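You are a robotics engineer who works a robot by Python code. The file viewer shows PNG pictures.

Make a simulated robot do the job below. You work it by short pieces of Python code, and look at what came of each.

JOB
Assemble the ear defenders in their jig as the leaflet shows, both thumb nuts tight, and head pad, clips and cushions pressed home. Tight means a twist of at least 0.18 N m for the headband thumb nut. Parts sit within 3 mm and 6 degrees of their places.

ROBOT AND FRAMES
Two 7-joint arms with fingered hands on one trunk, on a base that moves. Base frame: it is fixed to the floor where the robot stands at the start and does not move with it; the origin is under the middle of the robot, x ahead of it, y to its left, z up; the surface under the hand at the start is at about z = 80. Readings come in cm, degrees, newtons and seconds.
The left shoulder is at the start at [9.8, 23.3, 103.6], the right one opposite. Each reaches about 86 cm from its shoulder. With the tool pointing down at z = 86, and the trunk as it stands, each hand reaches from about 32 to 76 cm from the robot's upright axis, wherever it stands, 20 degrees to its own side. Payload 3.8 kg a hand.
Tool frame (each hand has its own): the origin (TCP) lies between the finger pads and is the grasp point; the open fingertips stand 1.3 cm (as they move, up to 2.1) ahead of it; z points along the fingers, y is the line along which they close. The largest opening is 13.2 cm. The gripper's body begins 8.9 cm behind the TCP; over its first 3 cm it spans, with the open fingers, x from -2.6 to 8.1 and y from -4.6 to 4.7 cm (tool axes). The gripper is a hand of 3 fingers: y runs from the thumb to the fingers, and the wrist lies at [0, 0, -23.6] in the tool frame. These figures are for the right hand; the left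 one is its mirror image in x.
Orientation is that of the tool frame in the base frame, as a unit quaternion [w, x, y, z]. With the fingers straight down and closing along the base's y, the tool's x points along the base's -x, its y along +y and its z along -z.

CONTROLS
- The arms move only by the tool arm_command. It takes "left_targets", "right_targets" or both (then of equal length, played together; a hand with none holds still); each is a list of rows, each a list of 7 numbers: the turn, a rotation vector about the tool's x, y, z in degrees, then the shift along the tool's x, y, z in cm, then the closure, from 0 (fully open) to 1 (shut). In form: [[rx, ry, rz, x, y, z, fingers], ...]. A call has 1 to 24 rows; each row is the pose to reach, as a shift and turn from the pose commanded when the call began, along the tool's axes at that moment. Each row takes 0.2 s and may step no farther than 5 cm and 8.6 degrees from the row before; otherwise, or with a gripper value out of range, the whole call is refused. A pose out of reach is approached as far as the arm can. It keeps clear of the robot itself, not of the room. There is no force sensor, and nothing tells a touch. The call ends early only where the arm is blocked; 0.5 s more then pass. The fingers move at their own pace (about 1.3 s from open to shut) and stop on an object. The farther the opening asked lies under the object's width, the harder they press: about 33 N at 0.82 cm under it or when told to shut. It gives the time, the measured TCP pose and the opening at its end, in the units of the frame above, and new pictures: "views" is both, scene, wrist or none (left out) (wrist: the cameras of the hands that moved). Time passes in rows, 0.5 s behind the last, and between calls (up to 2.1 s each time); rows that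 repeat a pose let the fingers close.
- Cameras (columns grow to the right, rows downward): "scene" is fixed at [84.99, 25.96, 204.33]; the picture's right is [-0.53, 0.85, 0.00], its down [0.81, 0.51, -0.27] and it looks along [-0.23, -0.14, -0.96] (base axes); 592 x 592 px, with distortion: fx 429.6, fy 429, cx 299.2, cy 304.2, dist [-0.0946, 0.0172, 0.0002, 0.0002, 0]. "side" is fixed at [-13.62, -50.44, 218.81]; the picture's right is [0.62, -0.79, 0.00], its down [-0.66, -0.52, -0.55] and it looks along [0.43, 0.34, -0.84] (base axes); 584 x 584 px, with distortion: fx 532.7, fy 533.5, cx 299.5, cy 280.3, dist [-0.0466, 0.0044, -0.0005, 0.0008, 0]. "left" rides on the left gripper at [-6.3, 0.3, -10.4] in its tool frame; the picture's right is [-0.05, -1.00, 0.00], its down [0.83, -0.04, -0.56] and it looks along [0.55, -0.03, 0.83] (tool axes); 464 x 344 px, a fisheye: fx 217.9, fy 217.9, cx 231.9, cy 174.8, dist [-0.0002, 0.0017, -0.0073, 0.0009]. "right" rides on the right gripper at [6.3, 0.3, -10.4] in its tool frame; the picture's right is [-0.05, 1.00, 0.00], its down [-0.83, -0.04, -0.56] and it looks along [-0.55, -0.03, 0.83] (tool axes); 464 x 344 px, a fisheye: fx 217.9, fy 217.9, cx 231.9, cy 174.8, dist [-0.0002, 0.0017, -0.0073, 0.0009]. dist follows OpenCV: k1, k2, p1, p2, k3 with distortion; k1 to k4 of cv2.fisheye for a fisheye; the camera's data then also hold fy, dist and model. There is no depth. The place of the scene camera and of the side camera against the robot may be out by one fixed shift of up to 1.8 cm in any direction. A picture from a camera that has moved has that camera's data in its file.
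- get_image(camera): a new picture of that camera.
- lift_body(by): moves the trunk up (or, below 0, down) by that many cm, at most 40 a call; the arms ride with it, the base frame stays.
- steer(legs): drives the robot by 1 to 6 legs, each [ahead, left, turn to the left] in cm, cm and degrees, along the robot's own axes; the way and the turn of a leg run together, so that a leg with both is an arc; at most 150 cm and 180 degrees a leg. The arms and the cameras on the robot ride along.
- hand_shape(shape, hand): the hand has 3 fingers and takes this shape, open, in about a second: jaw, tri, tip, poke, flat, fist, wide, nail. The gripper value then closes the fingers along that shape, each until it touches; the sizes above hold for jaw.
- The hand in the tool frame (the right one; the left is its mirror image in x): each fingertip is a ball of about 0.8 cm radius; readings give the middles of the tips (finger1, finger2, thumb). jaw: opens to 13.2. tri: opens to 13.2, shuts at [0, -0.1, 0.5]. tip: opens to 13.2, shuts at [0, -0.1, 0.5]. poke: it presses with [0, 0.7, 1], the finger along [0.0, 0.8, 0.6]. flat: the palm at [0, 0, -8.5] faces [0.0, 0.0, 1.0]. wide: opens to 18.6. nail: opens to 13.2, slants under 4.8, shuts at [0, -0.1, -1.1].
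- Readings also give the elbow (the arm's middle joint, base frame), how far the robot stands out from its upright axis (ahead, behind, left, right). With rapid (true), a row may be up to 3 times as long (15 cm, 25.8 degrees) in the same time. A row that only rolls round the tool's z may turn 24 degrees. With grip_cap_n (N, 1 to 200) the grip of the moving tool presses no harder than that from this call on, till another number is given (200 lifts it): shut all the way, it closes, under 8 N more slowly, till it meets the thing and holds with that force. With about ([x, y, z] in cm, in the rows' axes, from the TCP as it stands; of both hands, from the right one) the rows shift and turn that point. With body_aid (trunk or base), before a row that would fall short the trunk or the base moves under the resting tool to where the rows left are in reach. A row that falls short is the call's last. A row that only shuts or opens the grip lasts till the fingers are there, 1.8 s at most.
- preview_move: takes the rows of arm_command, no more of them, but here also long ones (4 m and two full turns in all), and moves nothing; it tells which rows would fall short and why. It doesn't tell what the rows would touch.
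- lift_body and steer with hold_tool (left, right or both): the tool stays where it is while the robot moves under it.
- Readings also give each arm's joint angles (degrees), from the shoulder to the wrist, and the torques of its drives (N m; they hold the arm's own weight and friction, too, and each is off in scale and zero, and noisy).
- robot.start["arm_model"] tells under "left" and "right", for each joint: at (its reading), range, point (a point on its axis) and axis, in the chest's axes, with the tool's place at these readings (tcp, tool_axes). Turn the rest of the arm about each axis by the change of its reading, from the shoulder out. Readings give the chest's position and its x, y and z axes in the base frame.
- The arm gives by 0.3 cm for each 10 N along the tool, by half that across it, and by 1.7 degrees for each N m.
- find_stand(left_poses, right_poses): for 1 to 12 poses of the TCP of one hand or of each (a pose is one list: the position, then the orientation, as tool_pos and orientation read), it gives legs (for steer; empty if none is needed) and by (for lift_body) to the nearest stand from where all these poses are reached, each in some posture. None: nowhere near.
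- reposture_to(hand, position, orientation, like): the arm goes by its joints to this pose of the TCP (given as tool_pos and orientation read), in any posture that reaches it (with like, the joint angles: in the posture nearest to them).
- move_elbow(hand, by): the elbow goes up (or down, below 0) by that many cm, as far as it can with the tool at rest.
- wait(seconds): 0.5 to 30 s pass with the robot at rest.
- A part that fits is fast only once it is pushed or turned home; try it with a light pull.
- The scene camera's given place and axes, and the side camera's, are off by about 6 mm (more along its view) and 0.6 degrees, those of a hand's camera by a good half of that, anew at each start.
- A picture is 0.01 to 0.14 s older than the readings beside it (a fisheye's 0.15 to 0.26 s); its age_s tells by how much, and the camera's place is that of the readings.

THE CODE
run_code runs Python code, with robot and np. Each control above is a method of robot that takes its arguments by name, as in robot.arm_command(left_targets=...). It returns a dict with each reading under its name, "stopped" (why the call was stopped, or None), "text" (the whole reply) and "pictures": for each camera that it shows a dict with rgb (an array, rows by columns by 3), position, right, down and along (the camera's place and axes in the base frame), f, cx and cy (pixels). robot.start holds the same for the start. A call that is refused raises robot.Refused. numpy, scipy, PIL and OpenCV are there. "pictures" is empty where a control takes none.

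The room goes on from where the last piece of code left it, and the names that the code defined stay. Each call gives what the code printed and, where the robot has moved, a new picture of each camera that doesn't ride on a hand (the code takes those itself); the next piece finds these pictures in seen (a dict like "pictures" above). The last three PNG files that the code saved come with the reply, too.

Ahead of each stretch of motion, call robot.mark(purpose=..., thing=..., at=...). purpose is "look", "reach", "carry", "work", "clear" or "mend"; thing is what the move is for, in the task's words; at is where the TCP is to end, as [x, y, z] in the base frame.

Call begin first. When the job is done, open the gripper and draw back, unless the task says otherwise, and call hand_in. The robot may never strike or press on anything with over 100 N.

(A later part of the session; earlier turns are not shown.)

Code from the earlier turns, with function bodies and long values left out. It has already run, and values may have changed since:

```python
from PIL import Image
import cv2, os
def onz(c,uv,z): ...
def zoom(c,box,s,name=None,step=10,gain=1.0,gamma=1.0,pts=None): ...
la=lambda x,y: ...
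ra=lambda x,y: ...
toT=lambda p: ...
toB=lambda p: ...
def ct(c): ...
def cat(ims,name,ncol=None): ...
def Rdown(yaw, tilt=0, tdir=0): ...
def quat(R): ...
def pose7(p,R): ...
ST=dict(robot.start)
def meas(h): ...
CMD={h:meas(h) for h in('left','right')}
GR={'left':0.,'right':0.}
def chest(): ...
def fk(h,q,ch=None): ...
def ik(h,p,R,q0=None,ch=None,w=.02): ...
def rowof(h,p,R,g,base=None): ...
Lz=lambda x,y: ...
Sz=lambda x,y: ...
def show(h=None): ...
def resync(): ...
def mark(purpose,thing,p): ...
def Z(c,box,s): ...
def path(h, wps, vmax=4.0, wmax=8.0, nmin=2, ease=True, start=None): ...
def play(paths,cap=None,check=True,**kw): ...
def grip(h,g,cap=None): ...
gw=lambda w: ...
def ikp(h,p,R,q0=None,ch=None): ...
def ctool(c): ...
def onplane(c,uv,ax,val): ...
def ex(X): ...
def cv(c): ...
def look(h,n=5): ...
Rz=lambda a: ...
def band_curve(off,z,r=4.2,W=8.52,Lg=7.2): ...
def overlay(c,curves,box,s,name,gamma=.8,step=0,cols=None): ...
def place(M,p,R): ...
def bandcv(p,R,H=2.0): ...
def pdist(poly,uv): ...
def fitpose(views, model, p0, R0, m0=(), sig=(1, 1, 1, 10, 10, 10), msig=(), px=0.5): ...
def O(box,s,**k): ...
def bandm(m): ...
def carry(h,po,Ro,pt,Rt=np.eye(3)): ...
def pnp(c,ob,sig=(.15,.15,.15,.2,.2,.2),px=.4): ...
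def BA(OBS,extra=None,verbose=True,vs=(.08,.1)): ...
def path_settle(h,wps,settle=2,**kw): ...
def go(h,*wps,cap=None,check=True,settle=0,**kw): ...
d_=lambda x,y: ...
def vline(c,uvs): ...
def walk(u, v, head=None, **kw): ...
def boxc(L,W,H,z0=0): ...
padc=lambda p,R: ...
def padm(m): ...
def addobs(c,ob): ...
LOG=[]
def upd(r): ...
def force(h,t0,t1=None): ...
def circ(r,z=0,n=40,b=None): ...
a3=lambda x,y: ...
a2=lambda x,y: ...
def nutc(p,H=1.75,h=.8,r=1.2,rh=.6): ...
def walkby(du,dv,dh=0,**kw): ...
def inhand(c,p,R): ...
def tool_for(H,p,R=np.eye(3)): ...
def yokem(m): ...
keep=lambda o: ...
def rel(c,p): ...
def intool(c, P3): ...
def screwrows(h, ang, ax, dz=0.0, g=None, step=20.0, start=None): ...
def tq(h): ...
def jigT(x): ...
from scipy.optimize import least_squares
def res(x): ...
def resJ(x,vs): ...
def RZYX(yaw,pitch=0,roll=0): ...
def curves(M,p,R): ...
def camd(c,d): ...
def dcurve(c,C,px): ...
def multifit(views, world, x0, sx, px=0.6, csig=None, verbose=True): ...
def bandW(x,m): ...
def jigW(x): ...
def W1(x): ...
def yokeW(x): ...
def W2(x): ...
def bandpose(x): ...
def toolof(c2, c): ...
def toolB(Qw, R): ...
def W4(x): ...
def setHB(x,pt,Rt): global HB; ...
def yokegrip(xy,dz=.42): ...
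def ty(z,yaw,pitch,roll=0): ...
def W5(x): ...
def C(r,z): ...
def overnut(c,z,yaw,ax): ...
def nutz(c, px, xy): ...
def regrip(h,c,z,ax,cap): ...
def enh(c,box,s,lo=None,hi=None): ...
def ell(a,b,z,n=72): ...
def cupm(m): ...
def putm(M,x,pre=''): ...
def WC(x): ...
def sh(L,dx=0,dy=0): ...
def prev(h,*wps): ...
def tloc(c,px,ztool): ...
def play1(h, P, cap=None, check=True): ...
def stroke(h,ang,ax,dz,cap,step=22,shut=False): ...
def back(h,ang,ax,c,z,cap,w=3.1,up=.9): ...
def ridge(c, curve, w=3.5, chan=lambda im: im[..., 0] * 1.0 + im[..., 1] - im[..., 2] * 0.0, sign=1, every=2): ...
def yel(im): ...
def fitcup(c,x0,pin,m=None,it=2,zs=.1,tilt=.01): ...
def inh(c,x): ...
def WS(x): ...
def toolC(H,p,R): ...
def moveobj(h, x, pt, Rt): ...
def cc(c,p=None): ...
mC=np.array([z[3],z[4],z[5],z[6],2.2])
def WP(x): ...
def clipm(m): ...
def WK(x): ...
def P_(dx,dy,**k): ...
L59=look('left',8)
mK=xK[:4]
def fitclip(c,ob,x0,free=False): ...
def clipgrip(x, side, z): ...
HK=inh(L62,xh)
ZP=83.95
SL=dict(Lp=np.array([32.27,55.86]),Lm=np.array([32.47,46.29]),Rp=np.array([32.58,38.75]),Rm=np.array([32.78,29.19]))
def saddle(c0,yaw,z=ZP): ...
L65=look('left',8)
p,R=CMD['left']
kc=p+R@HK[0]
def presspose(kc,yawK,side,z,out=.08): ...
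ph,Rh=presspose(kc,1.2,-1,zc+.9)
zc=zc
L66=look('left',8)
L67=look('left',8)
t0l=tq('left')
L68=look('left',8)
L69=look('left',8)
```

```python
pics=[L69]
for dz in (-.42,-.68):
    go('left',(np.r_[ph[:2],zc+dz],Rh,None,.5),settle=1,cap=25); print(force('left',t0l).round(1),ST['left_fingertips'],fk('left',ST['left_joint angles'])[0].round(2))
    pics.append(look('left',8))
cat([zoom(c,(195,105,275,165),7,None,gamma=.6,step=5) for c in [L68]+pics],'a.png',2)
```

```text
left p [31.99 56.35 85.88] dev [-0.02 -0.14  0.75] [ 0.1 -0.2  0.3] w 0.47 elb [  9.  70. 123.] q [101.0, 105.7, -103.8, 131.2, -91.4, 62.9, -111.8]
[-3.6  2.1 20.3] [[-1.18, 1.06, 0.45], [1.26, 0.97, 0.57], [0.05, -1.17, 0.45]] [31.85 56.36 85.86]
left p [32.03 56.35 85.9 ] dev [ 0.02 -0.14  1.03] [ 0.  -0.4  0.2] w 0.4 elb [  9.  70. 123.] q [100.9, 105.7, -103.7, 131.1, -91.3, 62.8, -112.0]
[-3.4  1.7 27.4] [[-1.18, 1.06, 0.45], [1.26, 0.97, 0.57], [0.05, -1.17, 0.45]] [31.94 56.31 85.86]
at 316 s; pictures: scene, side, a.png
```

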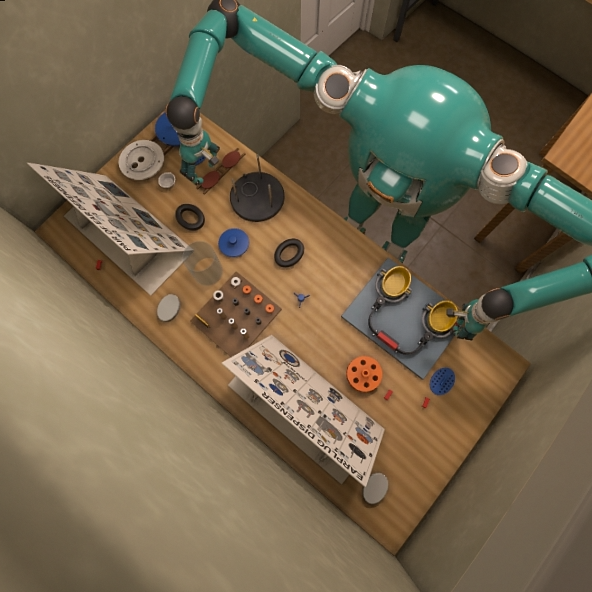

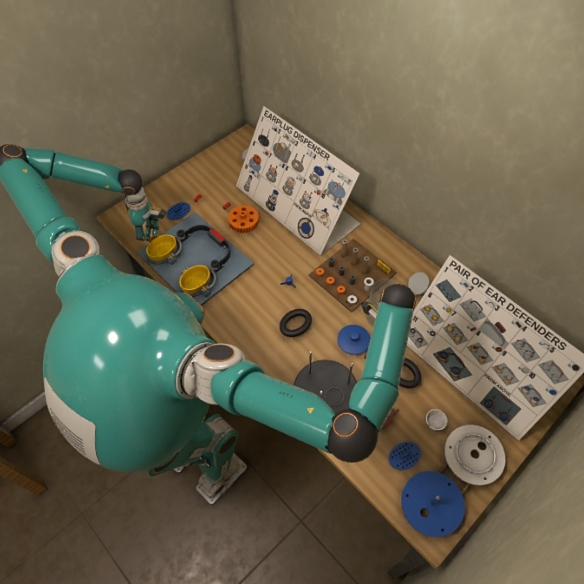

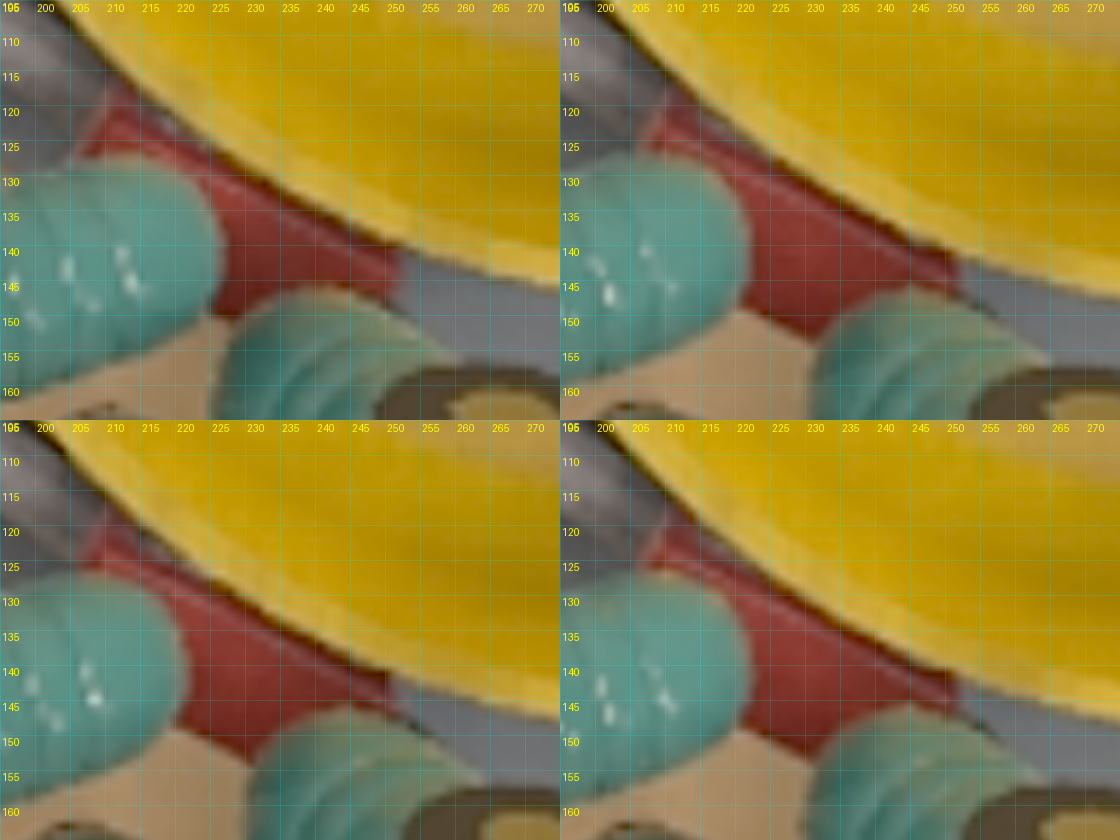

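```python
pgK,RgK=p.copy(),R.copy()
mark('work','try the first clip with a light pull',pgK)
go('left',(np.r_[ph[:2],zc+.6],Rh,None,.7),(pgK+[0,0,1.5],RgK,gw(3.3)),(pgK+[0,0,1.2],RgK,gw(3.3),.2),(pgK+[0,0,.08],RgK,gw(3.3),.6),cap=6)
grip('left',gw(1.7),cap=6); L70=look('left',8); t0l=tq('left')
go('left',(pgK+[0,0,.42],RgK,None,.2),settle=2,cap=6); print(force('left',t0l).round(1))
L71=look('left',8)
cat([zoom(c,(170,90,290,190),5,None,gamma=.6,step=10) for c in (L65,L70,L71)]+[zoom(c,(30,0,330,180),2,None,gamma=.6,step=20) for c in (L65,L70,L71)],'a.png',3)
```

```text
left p [31.94 56.44 84.84] dev [-0.04  0.    0.06] [ 0.3  0.  -0.1] w 3.11 elb [  9.  70. 123.] q [98.5, 105.1, -103.2, 130.4, -91.7, 60.8, -123.9]
left p [31.93 56.44 84.84] dev [-0.05  0.    0.06] [ 0.1 -0.  -0.1] w 2.34 elb [  9.  70. 123.] q [98.5, 105.1, -103.3, 130.4, -91.7, 60.7, -123.9]
  tips [[-1.17, 2.1, 0.52], [1.16, 1.52, 0.4], [0.04, -1.92, 0.39]]
left p [32.05 56.47 84.99] dev [ 0.07  0.03 -0.13] [ 0.3  0.  -0.1] w 2.23 elb [  9.  71. 123.] q [98.7, 105.4, -102.9, 130.5, -91.2, 61.3, -124.1]
[ 0.3 -0.3 -1.2]
at 320 s; pictures: scene, side, a.png
```

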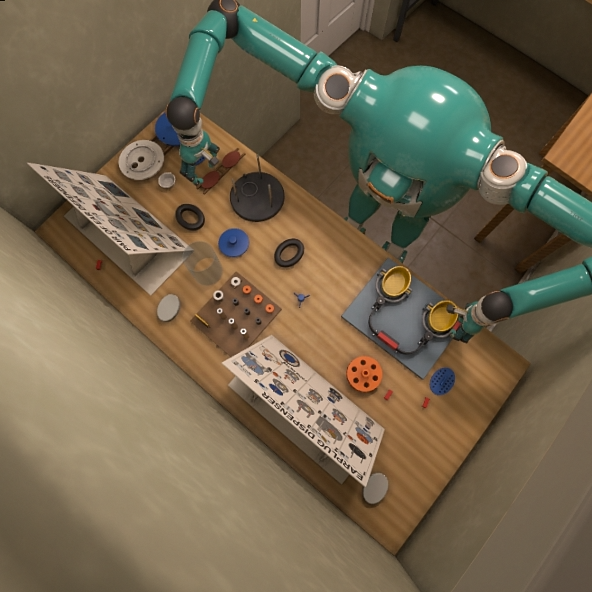

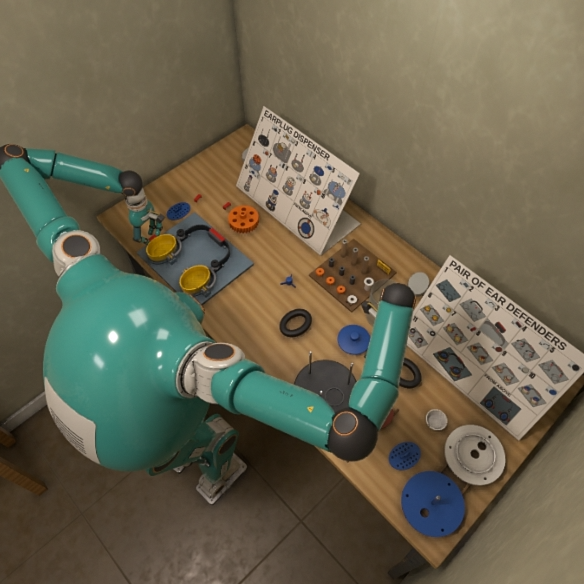

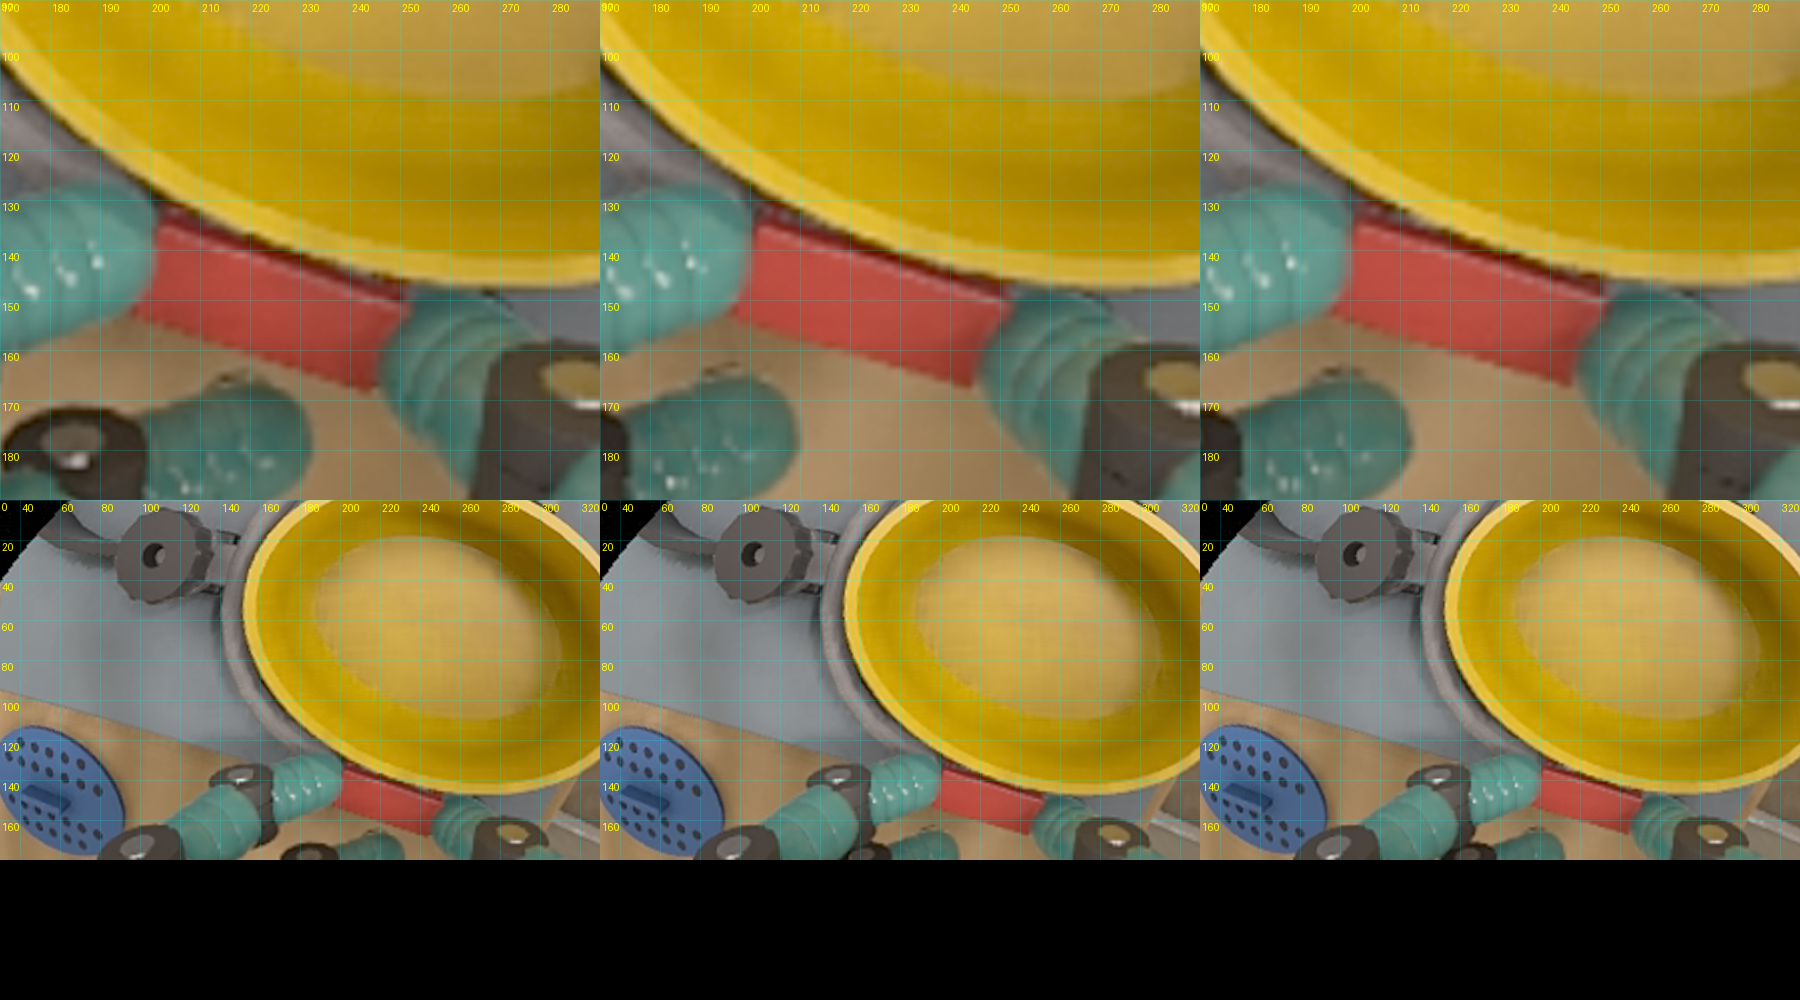

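```python
def shift(c0,c1,box):
    u0,v0,u1,v1=box; g=lambda c:cv2.GaussianBlur(c['rgb'].astype(np.float32).mean(2),(0,0),.8)
    A_,B_=g(c0),g(c1); U,V=np.meshgrid(np.arange(u0,u1,dtype=np.float32),np.arange(v0,v1,dtype=np.float32)); a=A_[v0:v1,u0:u1]
    f=lambda z:((cv2.remap(B_,U+np.float32(z[0]),V+np.float32(z[1]),cv2.INTER_CUBIC)*z[2]+z[3])-a).ravel()
    from scipy.ndimage import map_coordinates
    f=lambda z:(map_coordinates(B_,[V+z[1],U+z[0]],order=3)*z[2]+z[3]-a).ravel()
    return least_squares(f,[0,0,1,0],diff_step=None,x_scale=[1,1,.1,10]).x[:2].round(2)
for nm,b in dict(clip=(203,140,243,166),rim_near=(255,135,290,150),rim_left=(165,95,200,124),wire=(135,40,152,100),nut=(88,5,135,55),grille=(35,112,95,175),jigedge=(60,95,140,125)).items(): print(nm,shift(L70,L71,b))
print([fk('left',l['left_joint angles'])[0].round(2) for l in LOG[-3:]])
```

```text
clip [ 0.01 -0.61]
rim_near [-0.1  -0.76]
rim_left [ 0.01 -0.59]
wire [0.23 0.1 ]
nut [ 0.54 -0.04]
grille [ 1.56 -0.94]
jigedge [ 0.08 -1.74]
[array([32.03, 56.32, 84.74]), array([32.  , 56.31, 84.7 ]), array([31.97, 56.33, 85.01])]
at 320 s; pictures: none, as the robot has not moved
```

```python
go('left',(pgK+[0,0,.06],RgK,None,.3),cap=6)
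grip('left',gw(3.4))
xA=fitclip(cv(L59),O((190,105),10,tpm=[(57,706)],tpp=[(73,812)],tmm=[(393,693)],tmp=[(400,796)]),[54.95,62.5,80.07,15,0,0]); print(xA)
xCc=fitclip(cv(L59),O((0,0),2.4,tpm=[(350,99)],tpp=[(348,139)],tmm=[(447,99)],tmp=[(445,141)]),[60,52.8,80.07,6,0,0]); print(xCc)
pg,Rg=clipgrip(xA,1,81.42); pg=pg+[.05,.03,0]
mark('reach','second clip',pg)
p,R=CMD['left']
go('left',(p+[0,0,2.5],R,None,1.3),([42,60,87.5],Rdown(-80),gw(3.6)),(pg+[0,0,3.5],Rg,gw(3.6)),(pg+[0,0,1.5],Rg,None,1.5),(pg,Rg,None,.7),settle=2); print(ST['left_fingertips'])
L72=look('left',8)
zoom(L72,(160,110,290,220),8,'b.png',gamma=.7,step=10)
```

```text
left p [32.12 56.5  84.61] dev [ 0.15  0.06 -0.15] [ 0.3  0.  -0.1] w 2.23 elb [  9.  70. 123.] q [98.3, 105.1, -103.1, 130.3, -91.7, 60.7, -123.9]
left p [32.13 56.48 84.62] dev [ 0.15  0.04 -0.14] [ 0.3  0.  -0.1] w 3.34 elb [  9.  70. 123.] q [98.3, 105.1, -103.1, 130.3, -91.7, 60.8, -124.0]
  tips [[-1.18, 2.53, 0.58], [1.22, 2.32, 0.41], [0.06, -2.68, 0.35]]
[ 5.48812994e+01  6.25820600e+01  8.00685375e+01  1.56018858e+01
 -5.79020942e-06 -1.40935034e-05]
[ 5.99841941e+01  5.28275809e+01  8.00745920e+01  5.64385822e+00
 -1.70434645e-05  1.57920765e-06]
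left p [55.03 62.02 81.38] dev [ 0.02  0.01 -0.04] [-0.2  0.1  0.2] w 3.54 elb [ 28.  64. 117.] q [97.6, 69.2, -100.3, 70.6, -73.4, 65.0, -170.1]
[[-1.25, 2.57, 0.47], [1.19, 2.5, 0.51], [0.02, -2.74, 0.36]]
at 326 s; pictures: scene, side, b.png
```

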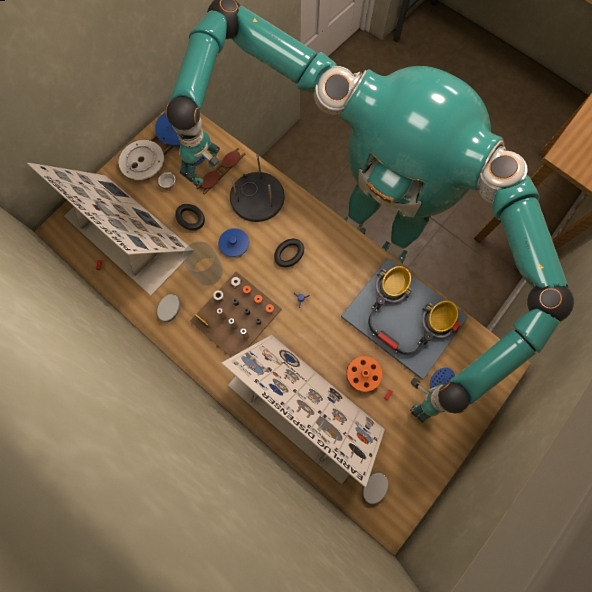

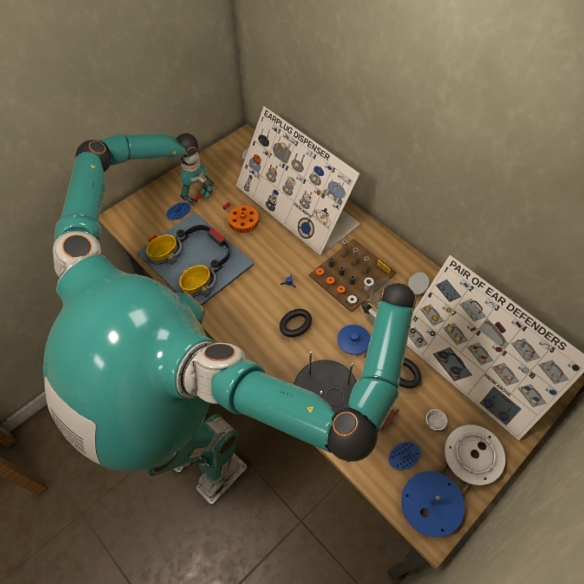

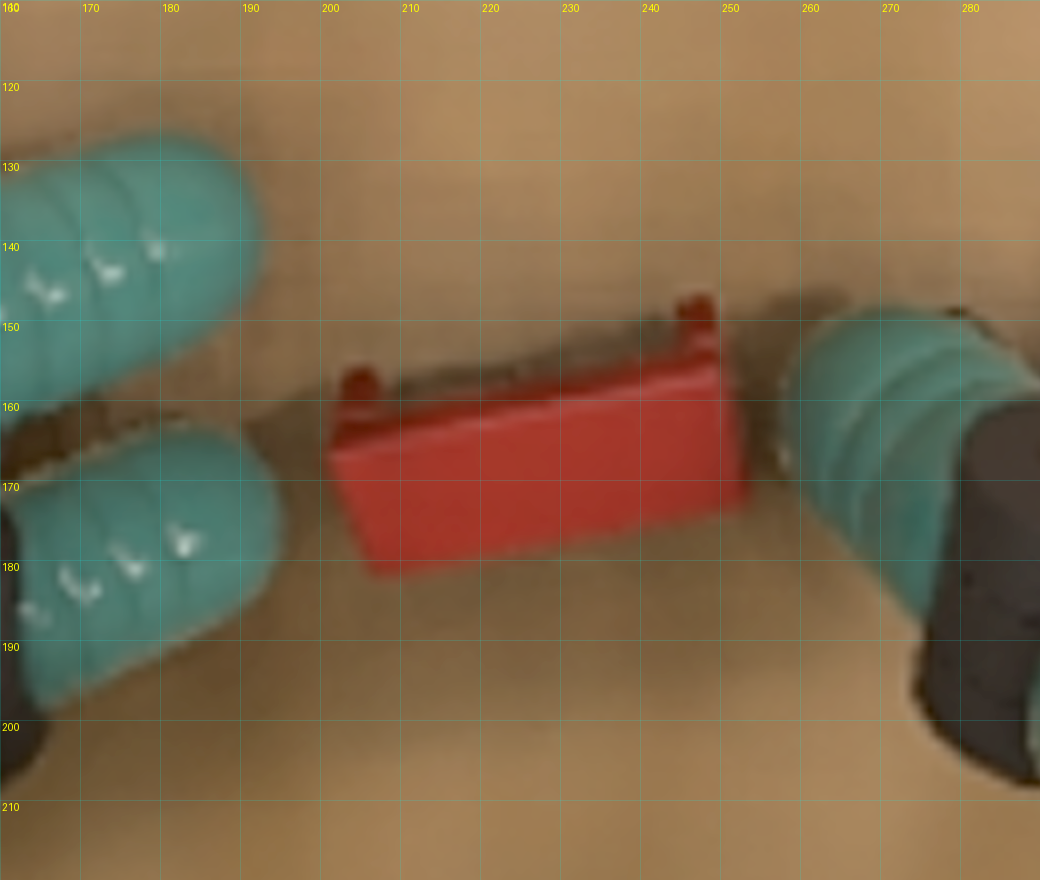

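```python
ob=O((160,110),8,tpm=[(330,457)],tpp=[(375,581)],tmm=[(728,367)],tmp=[(752,505)],bpm=[(343,371)],bmm=[(712,294)])
xk=fitclip(cv(L72),ob,xA); h_=inh(L72,xk); print(xk,h_[0],np.degrees(np.arctan2(h_[1][0,0],h_[1][1,0])))
grip('left',gw(1.4),cap=6)
HK=(h_[0]*[1,0,1]+[0,.08,0],h_[1])
pt_,Rt_=toolC(HK,np.r_[SL['Lm'],ZP+.65],Rz(1.2)); pt_=pt_+[.1,.03,.1]; print(pt_)
p,R=CMD['left']
mark('carry','second clip to the left cup\'s inner saddle',pt_-[0,0,1.2])
go('left',(p+[0,0,2],R,None,1.),(p+[-2,-2,5.5],R,None,2.5),(pt_+[6,3,2.2],Rt_,None,4),(pt_+[0,0,1.5],Rt_,None,2.5),(pt_,Rt_,None,.9),settle=2,cap=6); print(ST['left_fingertips'])
L73=look('left',8)
zoom(L73,(180,120,275,200),11,'a.png',gamma=.6,step=5); zoom(L73,(0,0,464,344),2.4,'b.png',gamma=.7,step=0)
```

```text
[ 5.48827424e+01  6.25093290e+01  8.00749547e+01  1.61282149e+01
 -5.18867814e-05 -6.88195650e-05] [ 0.51120593 -0.23103277  1.2856966 ] 16.44787853842392
left p [55.01 61.99 81.34] dev [-0.   -0.02 -0.08] [-0.2  0.2  0.2] w 2.54 elb [ 28.  64. 117.] q [97.6, 69.2, -100.3, 70.6, -73.5, 65.0, -170.0]
  tips [[-1.29, 1.66, 0.38], [1.23, 2.2, 0.5], [0.05, -1.88, 0.31]]
[32.35604445 45.84816554 85.98543476]
left p [32.36 45.81 85.9 ] dev [ 0.   -0.03 -0.09] [ 0.1 -0.2 -0.1] w 2.39 elb [ 18.  69. 122.] q [102.1, 89.6, -100.8, 139.4, -97.2, 65.5, -131.6]
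[[-1.2, 1.49, 0.44], [1.26, 2.07, 0.47], [0.05, -1.88, 0.31]]
at 330 s; pictures: scene, side, a.png, b.png
```

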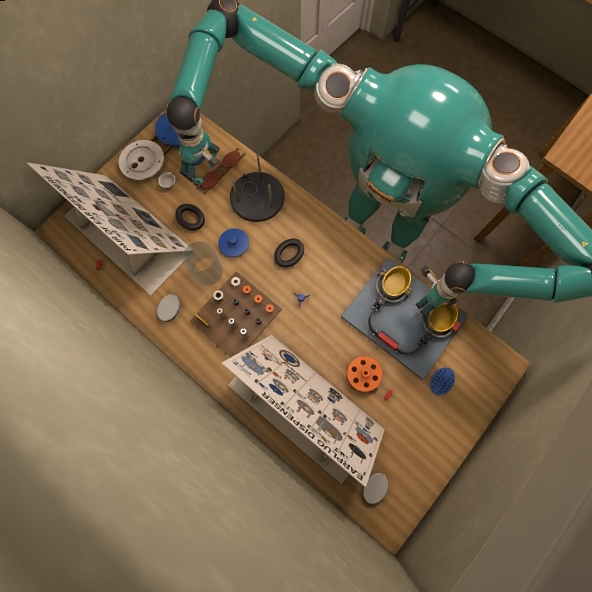

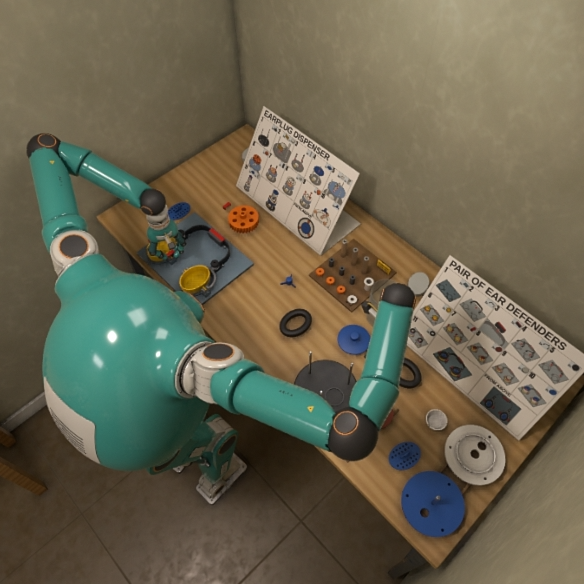

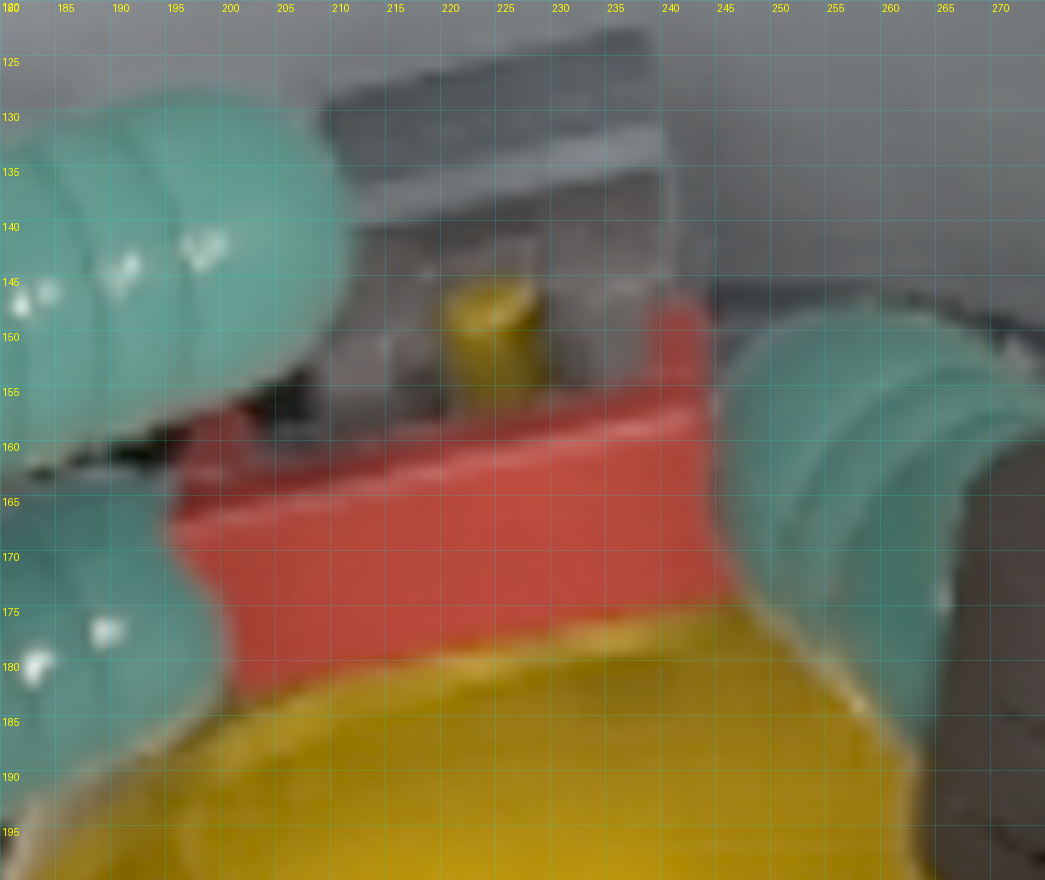

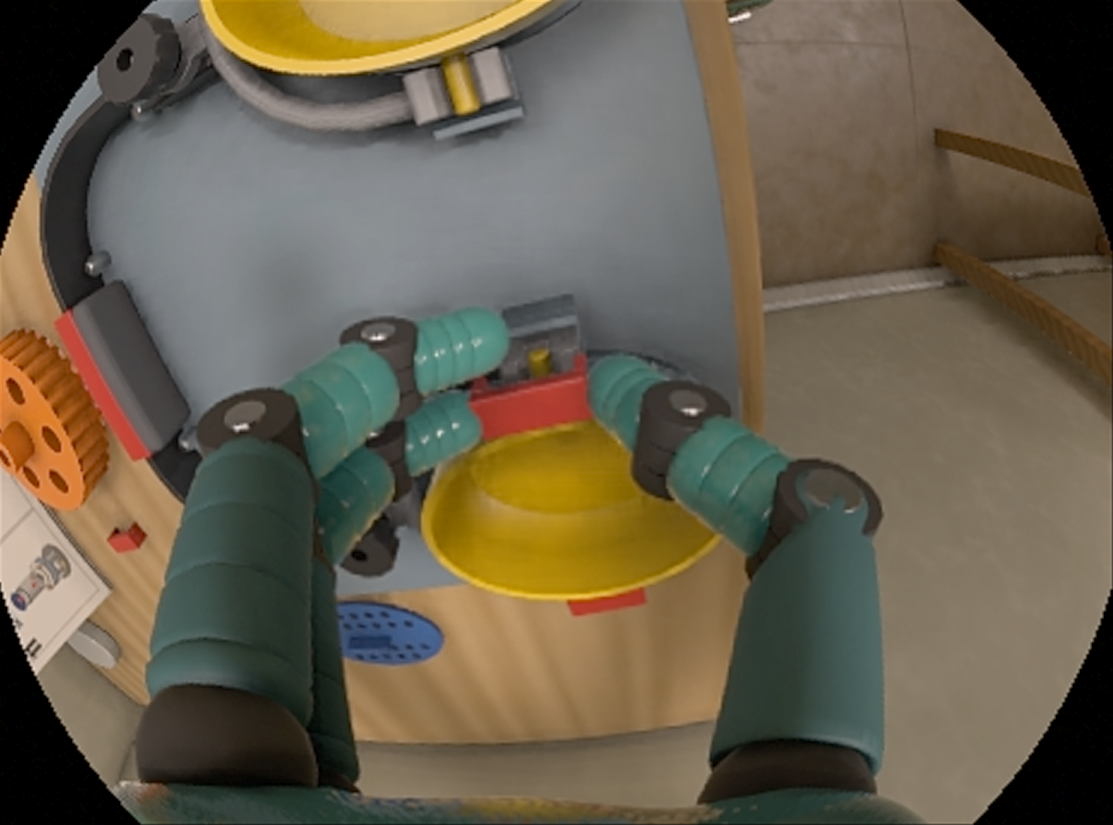

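```python
c=cv(L73)
box=np.array([170,130,290,220]); 
zoom(c,box,8,'a.png',gamma=.7,step=10)
Image.fromarray(L73['rgb']).resize((928,688),Image.BICUBIC).save('b.png')
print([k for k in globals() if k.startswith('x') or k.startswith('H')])
```

```text
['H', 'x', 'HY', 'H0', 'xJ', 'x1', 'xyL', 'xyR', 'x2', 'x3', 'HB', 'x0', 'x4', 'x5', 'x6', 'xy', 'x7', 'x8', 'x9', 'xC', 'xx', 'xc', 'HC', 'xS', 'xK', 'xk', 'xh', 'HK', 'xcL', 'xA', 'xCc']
at 330 s; pictures: a.png, b.png
```

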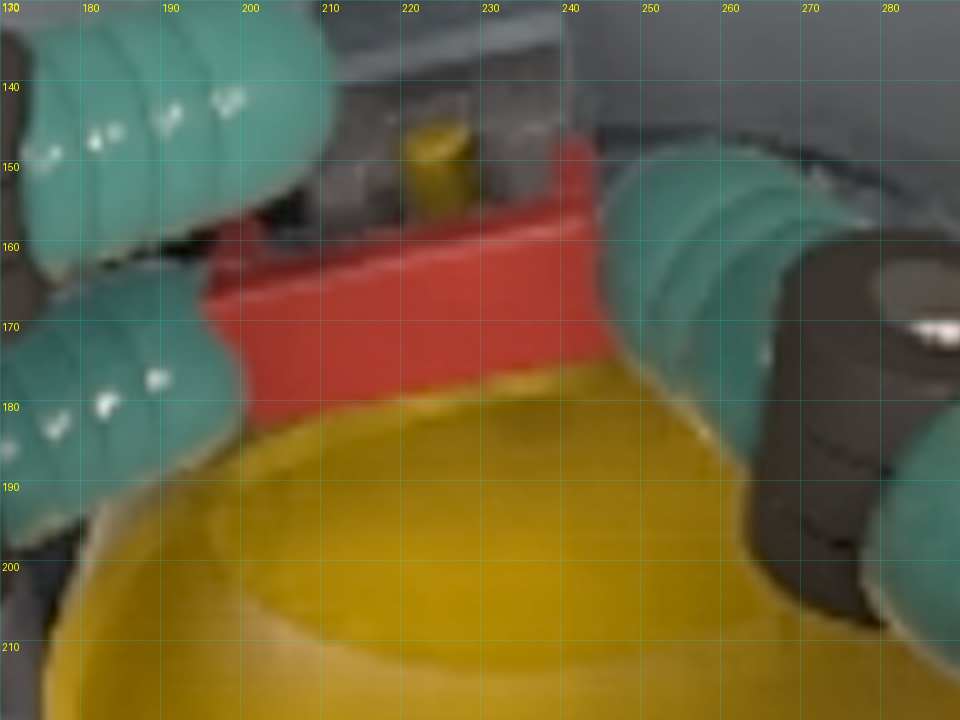

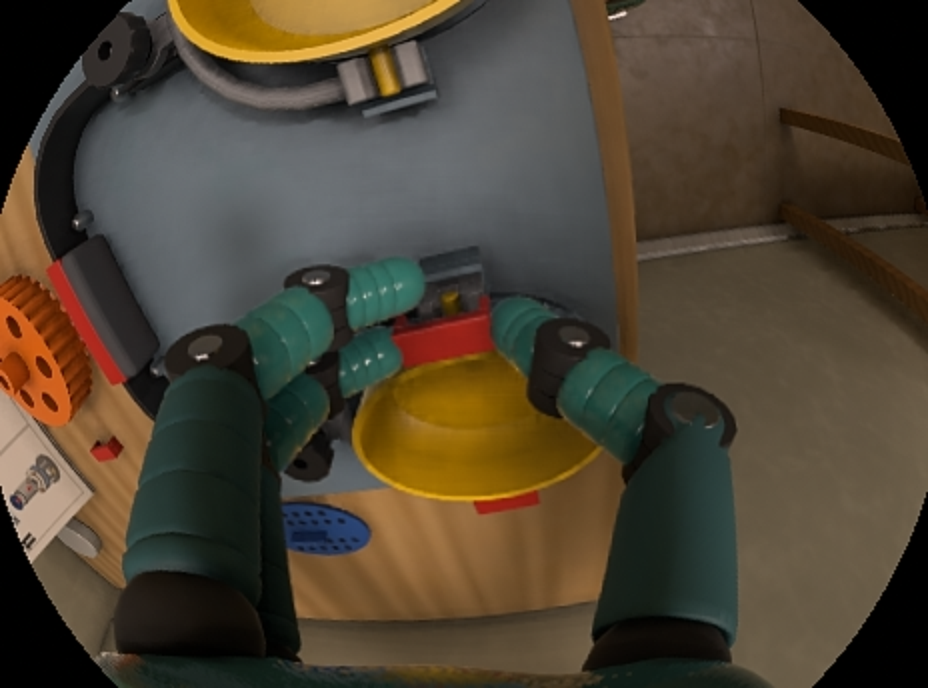

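```python
print(SL,ZP,HK[0],L73['tool'][0])
c=cv(L73)
p,R=L73['tool']
x0=np.r_[p+R@HK[0],1.2,0,0]
ob=O((170,130),8,tpm=[(203,303)],tmm=[(588,217)],bmm=[(592,143)],tpp=[(254,428)])
for free in (False,True):
    x=fitclip(c,ob,x0,free); print(x.round(2),inh(L73,x)[0].round(2))
W=putm(clipm(mK),fitclip(c,ob,x0,True))
cur=[np.array([W[k] for k in ('tpp','tpm','tmm','tmp','tpp')]).reshape(-1,3),np.array([W[k] for k in ('bpp','bpm','bmm','bmp','bpp')]).reshape(-1,3)]
for s_ in ('Lm','Rp'):
    cur+=list(saddle(SL[s_],1.2).values())
cur.append(np.array(putm(cupm(mC),np.r_[32.38,51.07,0,1.2,0,0])['rim']) if False else ell(4.82,3.62,84.65)@Rz(1.2).T+[32.38,51.07,0])
cur.append(ell(4.82,3.62,84.65)@Rz(1.2).T+[32.7,33.95,0])
overlay(c,cur,np.array([150,10,310,260]),4,'a.png')
overlay(c,cur,np.array([170,110,290,200]),8,'b.png')
```

```text
{'Lp': array([32.27, 55.86]), 'Lm': array([32.47, 46.29]), 'Rp': array([32.58, 38.75]), 'Rm': array([32.78, 29.19])} 83.95 [0.51120593 0.08       1.2856966 ] [32.47836064 45.73000241 85.85810278]
[32.73 46.28 84.57  1.92  0.   -0.  ] [0.6  0.1  1.29]
[32.66 46.24 84.67  3.81  3.8   0.65] [0.54 0.04 1.18]
at 330 s; pictures: a.png, b.png
```

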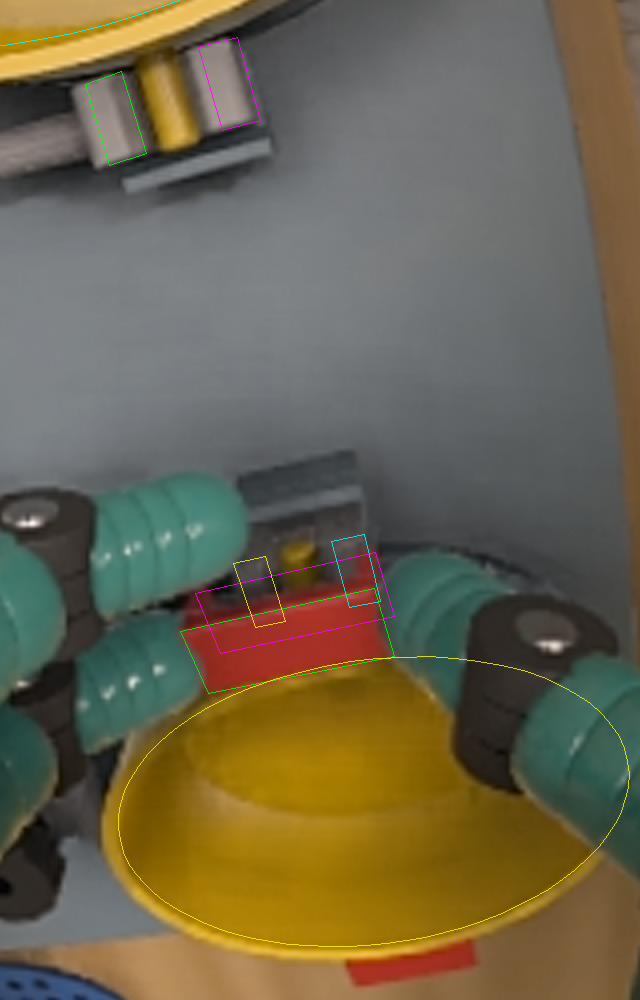

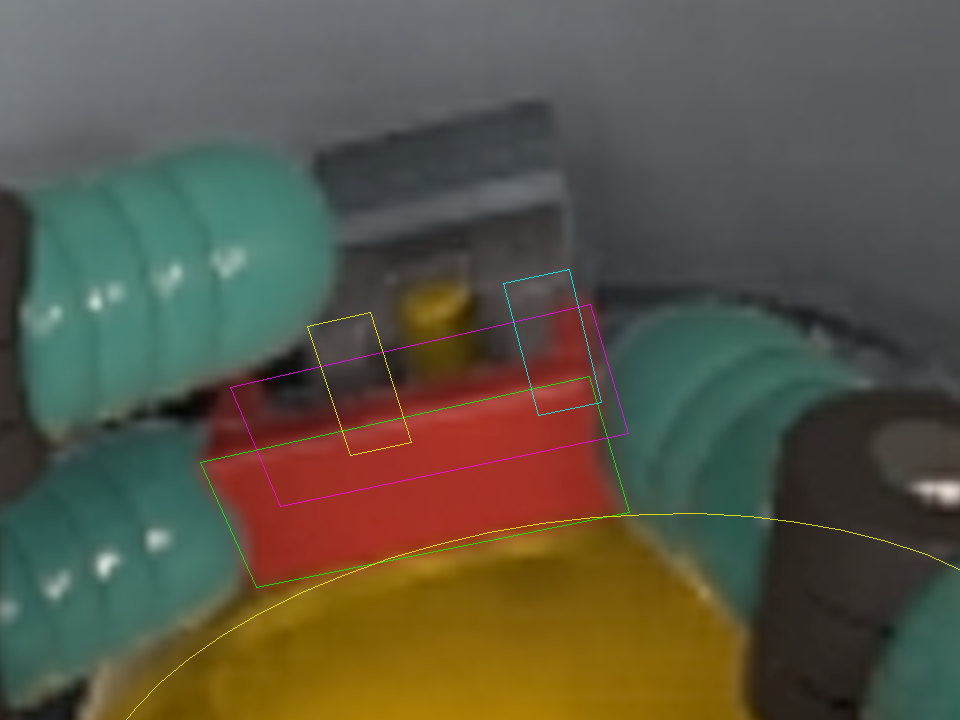

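```python
rim=ell(4.82,3.62,0)
def rimfit(c,c0,z=84.65,yaw=1.2,keep=None,w=4):
    cu=rim@Rz(yaw).T+np.r_[c0,z]
    pts=ridge(c,cu,w=w,every=1)
    im=c['rgb'].astype(float)
    pts=[q for q in pts if im[int(round(q[1])),int(round(q[0])),0]>150 and im[int(round(q[1])),int(round(q[0])),2]<110 and im[int(round(q[1])),int(round(q[0])),1]>110]
    if keep: pts=[q for q in pts if keep(q)]
    x=multifit([(c,[('rim',q) for q in pts])],lambda x:dict(rim=rim@Rz(x[3]).T+x[:3]),np.r_[c0,z,yaw],[1,1,.08,1],csig=[[1e-3]*6],verbose=False)[0]
    return x,pts
x,pts=rimfit(c,[32.45,51.17]); print(x.round(2),len(pts))
overlay(c,[rim@Rz(x[3]).T+x[:3]],np.array([165,150,315,260]),6,'a.png')
x2_,pts2=rimfit(c,[32.75,34.1]); print(x2_.round(2),len(pts2))
print(onz(c,[(170+505/8,110+292/8),(170+565/8,110+280/8),(170+315/8,110+335/8),(170+370/8,110+325/8)],83.95))
```

```text
[32.57 51.33 84.68  0.73] 27
[32.84 34.26 84.75 -2.78] 19
[[31.95629823 45.74484291 83.95      ]
 [31.48271237 45.74243929 83.95      ]
 [33.49273107 45.78509379 83.95      ]
 [33.0476135  45.79585861 83.95      ]]
at 330 s; pictures: a.png
```

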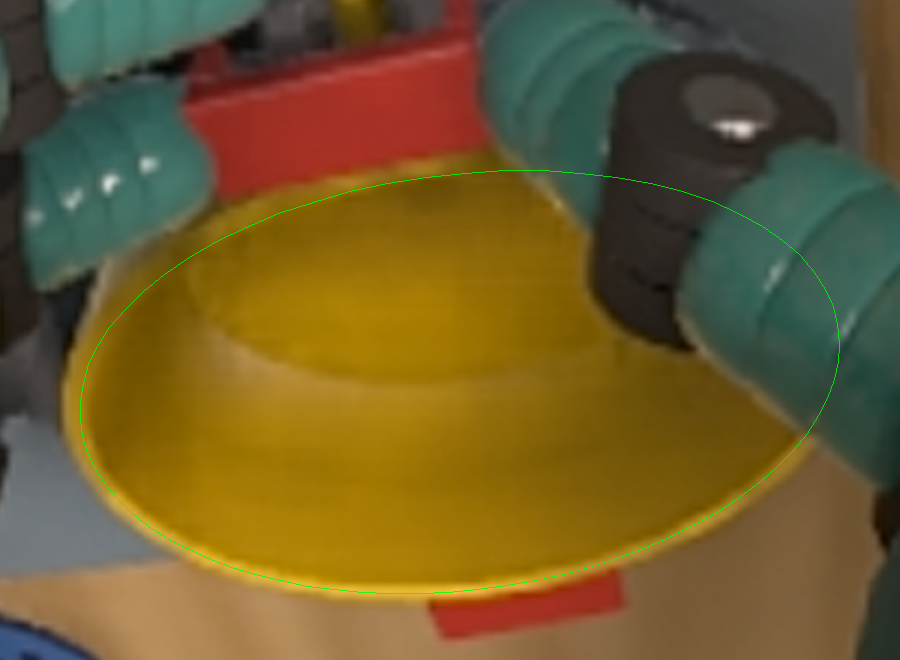

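```python
p,R=CMD['left']; 
p1=p+np.array([-.19,.11,-.25]); p2=np.r_[p1[:2],84.8]
mark('carry','red clip onto the left cup inner saddle',p2)
t0=tq('left')
go('left',(p1,R,GR['left'],2),(p2,R,GR['left'],1.5),settle=2)
print(force('left',t0).round(1))
L74=look('left',2)
c=cv(L74)
zoom(c,np.array([170,130,290,220]),8,'a.png',gamma=.7,step=10)
```

```text
left p [32.25 45.98 84.74] dev [ 0.09  0.02 -0.06] [ 0.1 -0.2 -0.1] w 2.41 elb [ 18.  68. 122.] q [101.7, 88.6, -103.7, 139.0, -99.7, 63.5, -130.7]
[ 0.5 -0.1 -0.8]
at 331 s; pictures: scene, side, a.png
```

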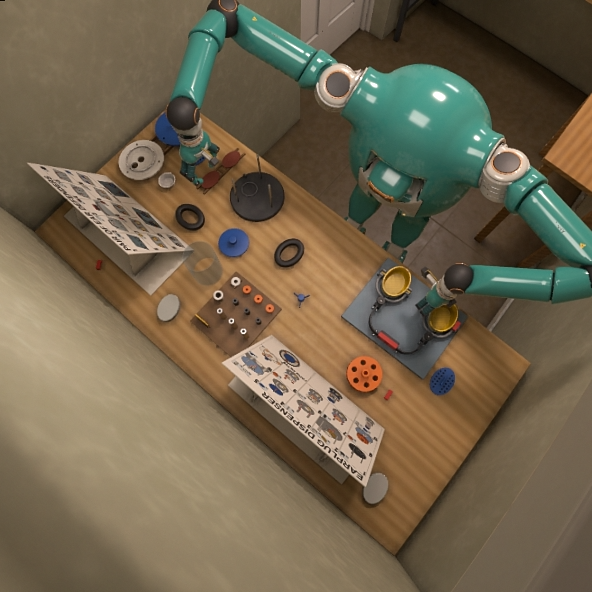

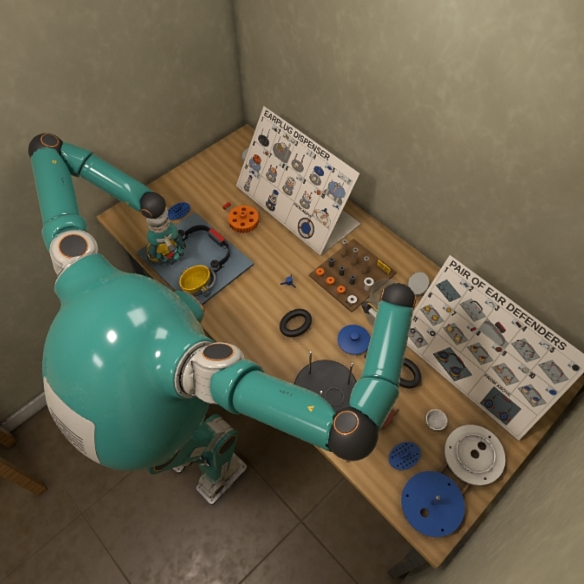

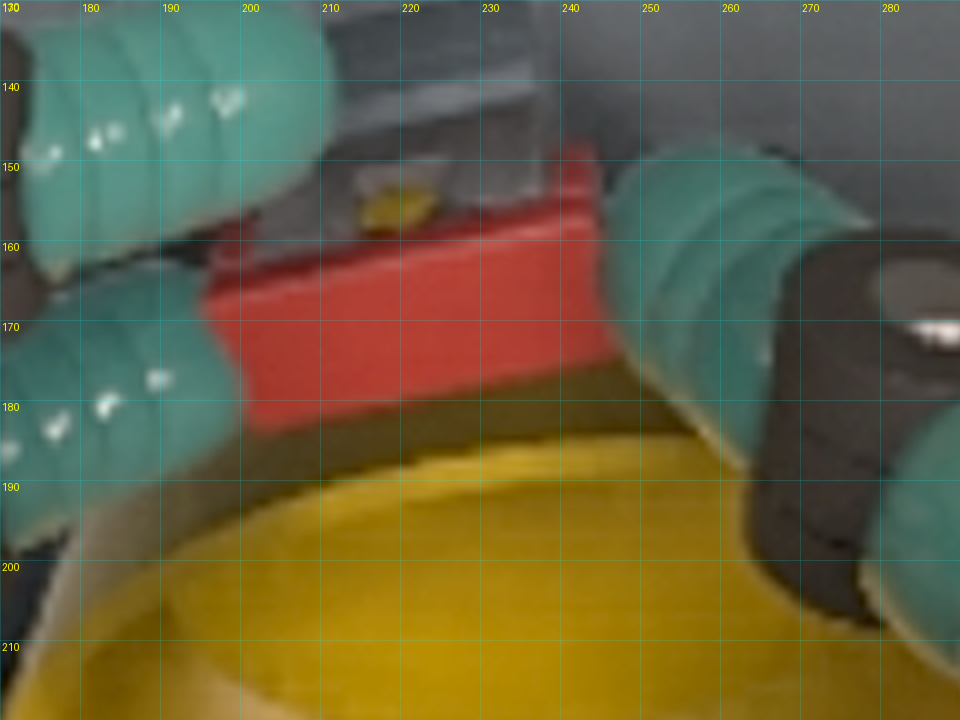

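```python
p,R=CMD['left']
p1=p+np.array([.04,0,-.12])
kc=p1+R@np.array([.58,.08,1.28]); print(kc)
go('left',(p1,R,GR['left'],1))
print(force('left',t0).round(1))
mark('clear','red clip',p1+[0,0,1.8])
grip('left',gw(3.3),6)
pp,Rp_=presspose(kc,1.2,1,86.5)
mark('reach','red clip, to press it home',pp)
go('left',(p1+[0,0,1.6],R,gw(3.3),4),(pp,Rp_,gw(.45),3),cap=25,settle=3)
L75=look('left',2); c=cv(L75)
zoom(c,np.array([160,110,300,215]),7,'a.png',gamma=.7,step=10)
print(ST['left_opening'] if 'left_opening' in ST else [k for k in ST if k.startswith('left')])
```

```text
[32.43808219 46.49637381 83.40027724]
left p [32.26 46.08 84.65] dev [ 0.05  0.12 -0.03] [ 0.1 -0.2 -0.1] w 2.41 elb [ 18.  68. 122.] q [101.6, 88.5, -103.7, 139.0, -99.9, 63.4, -130.7]
[-0.   0.1  0.7]
left p [32.26 46.08 84.64] dev [ 0.05  0.12 -0.04] [ 0.1 -0.2 -0.1] w 3.2 elb [ 18.  68. 122.] q [101.6, 88.5, -103.7, 139.0, -99.9, 63.4, -130.7]
  tips [[-1.24, 2.13, 0.41], [1.25, 2.57, 0.46], [-0.03, -2.41, 0.33]]
left p [32.21 45.92 86.43] dev [ 0.02  0.06 -0.07] [-0.2 -0.1 -0.2] w 0.45 elb [ 17.  69. 123.] q [103.2, 90.0, -101.7, 139.8, -96.6, 65.4, -145.3]
['left_tool_pos', 'left_orientation', 'left_gripper_width', 'left_shape', 'left_fingertips', 'left_joint angles', 'left_joint torques', 'left_elbow', "left joints allow a turn about the tool's z of"]
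at 334 s; pictures: scene, side, a.png
```

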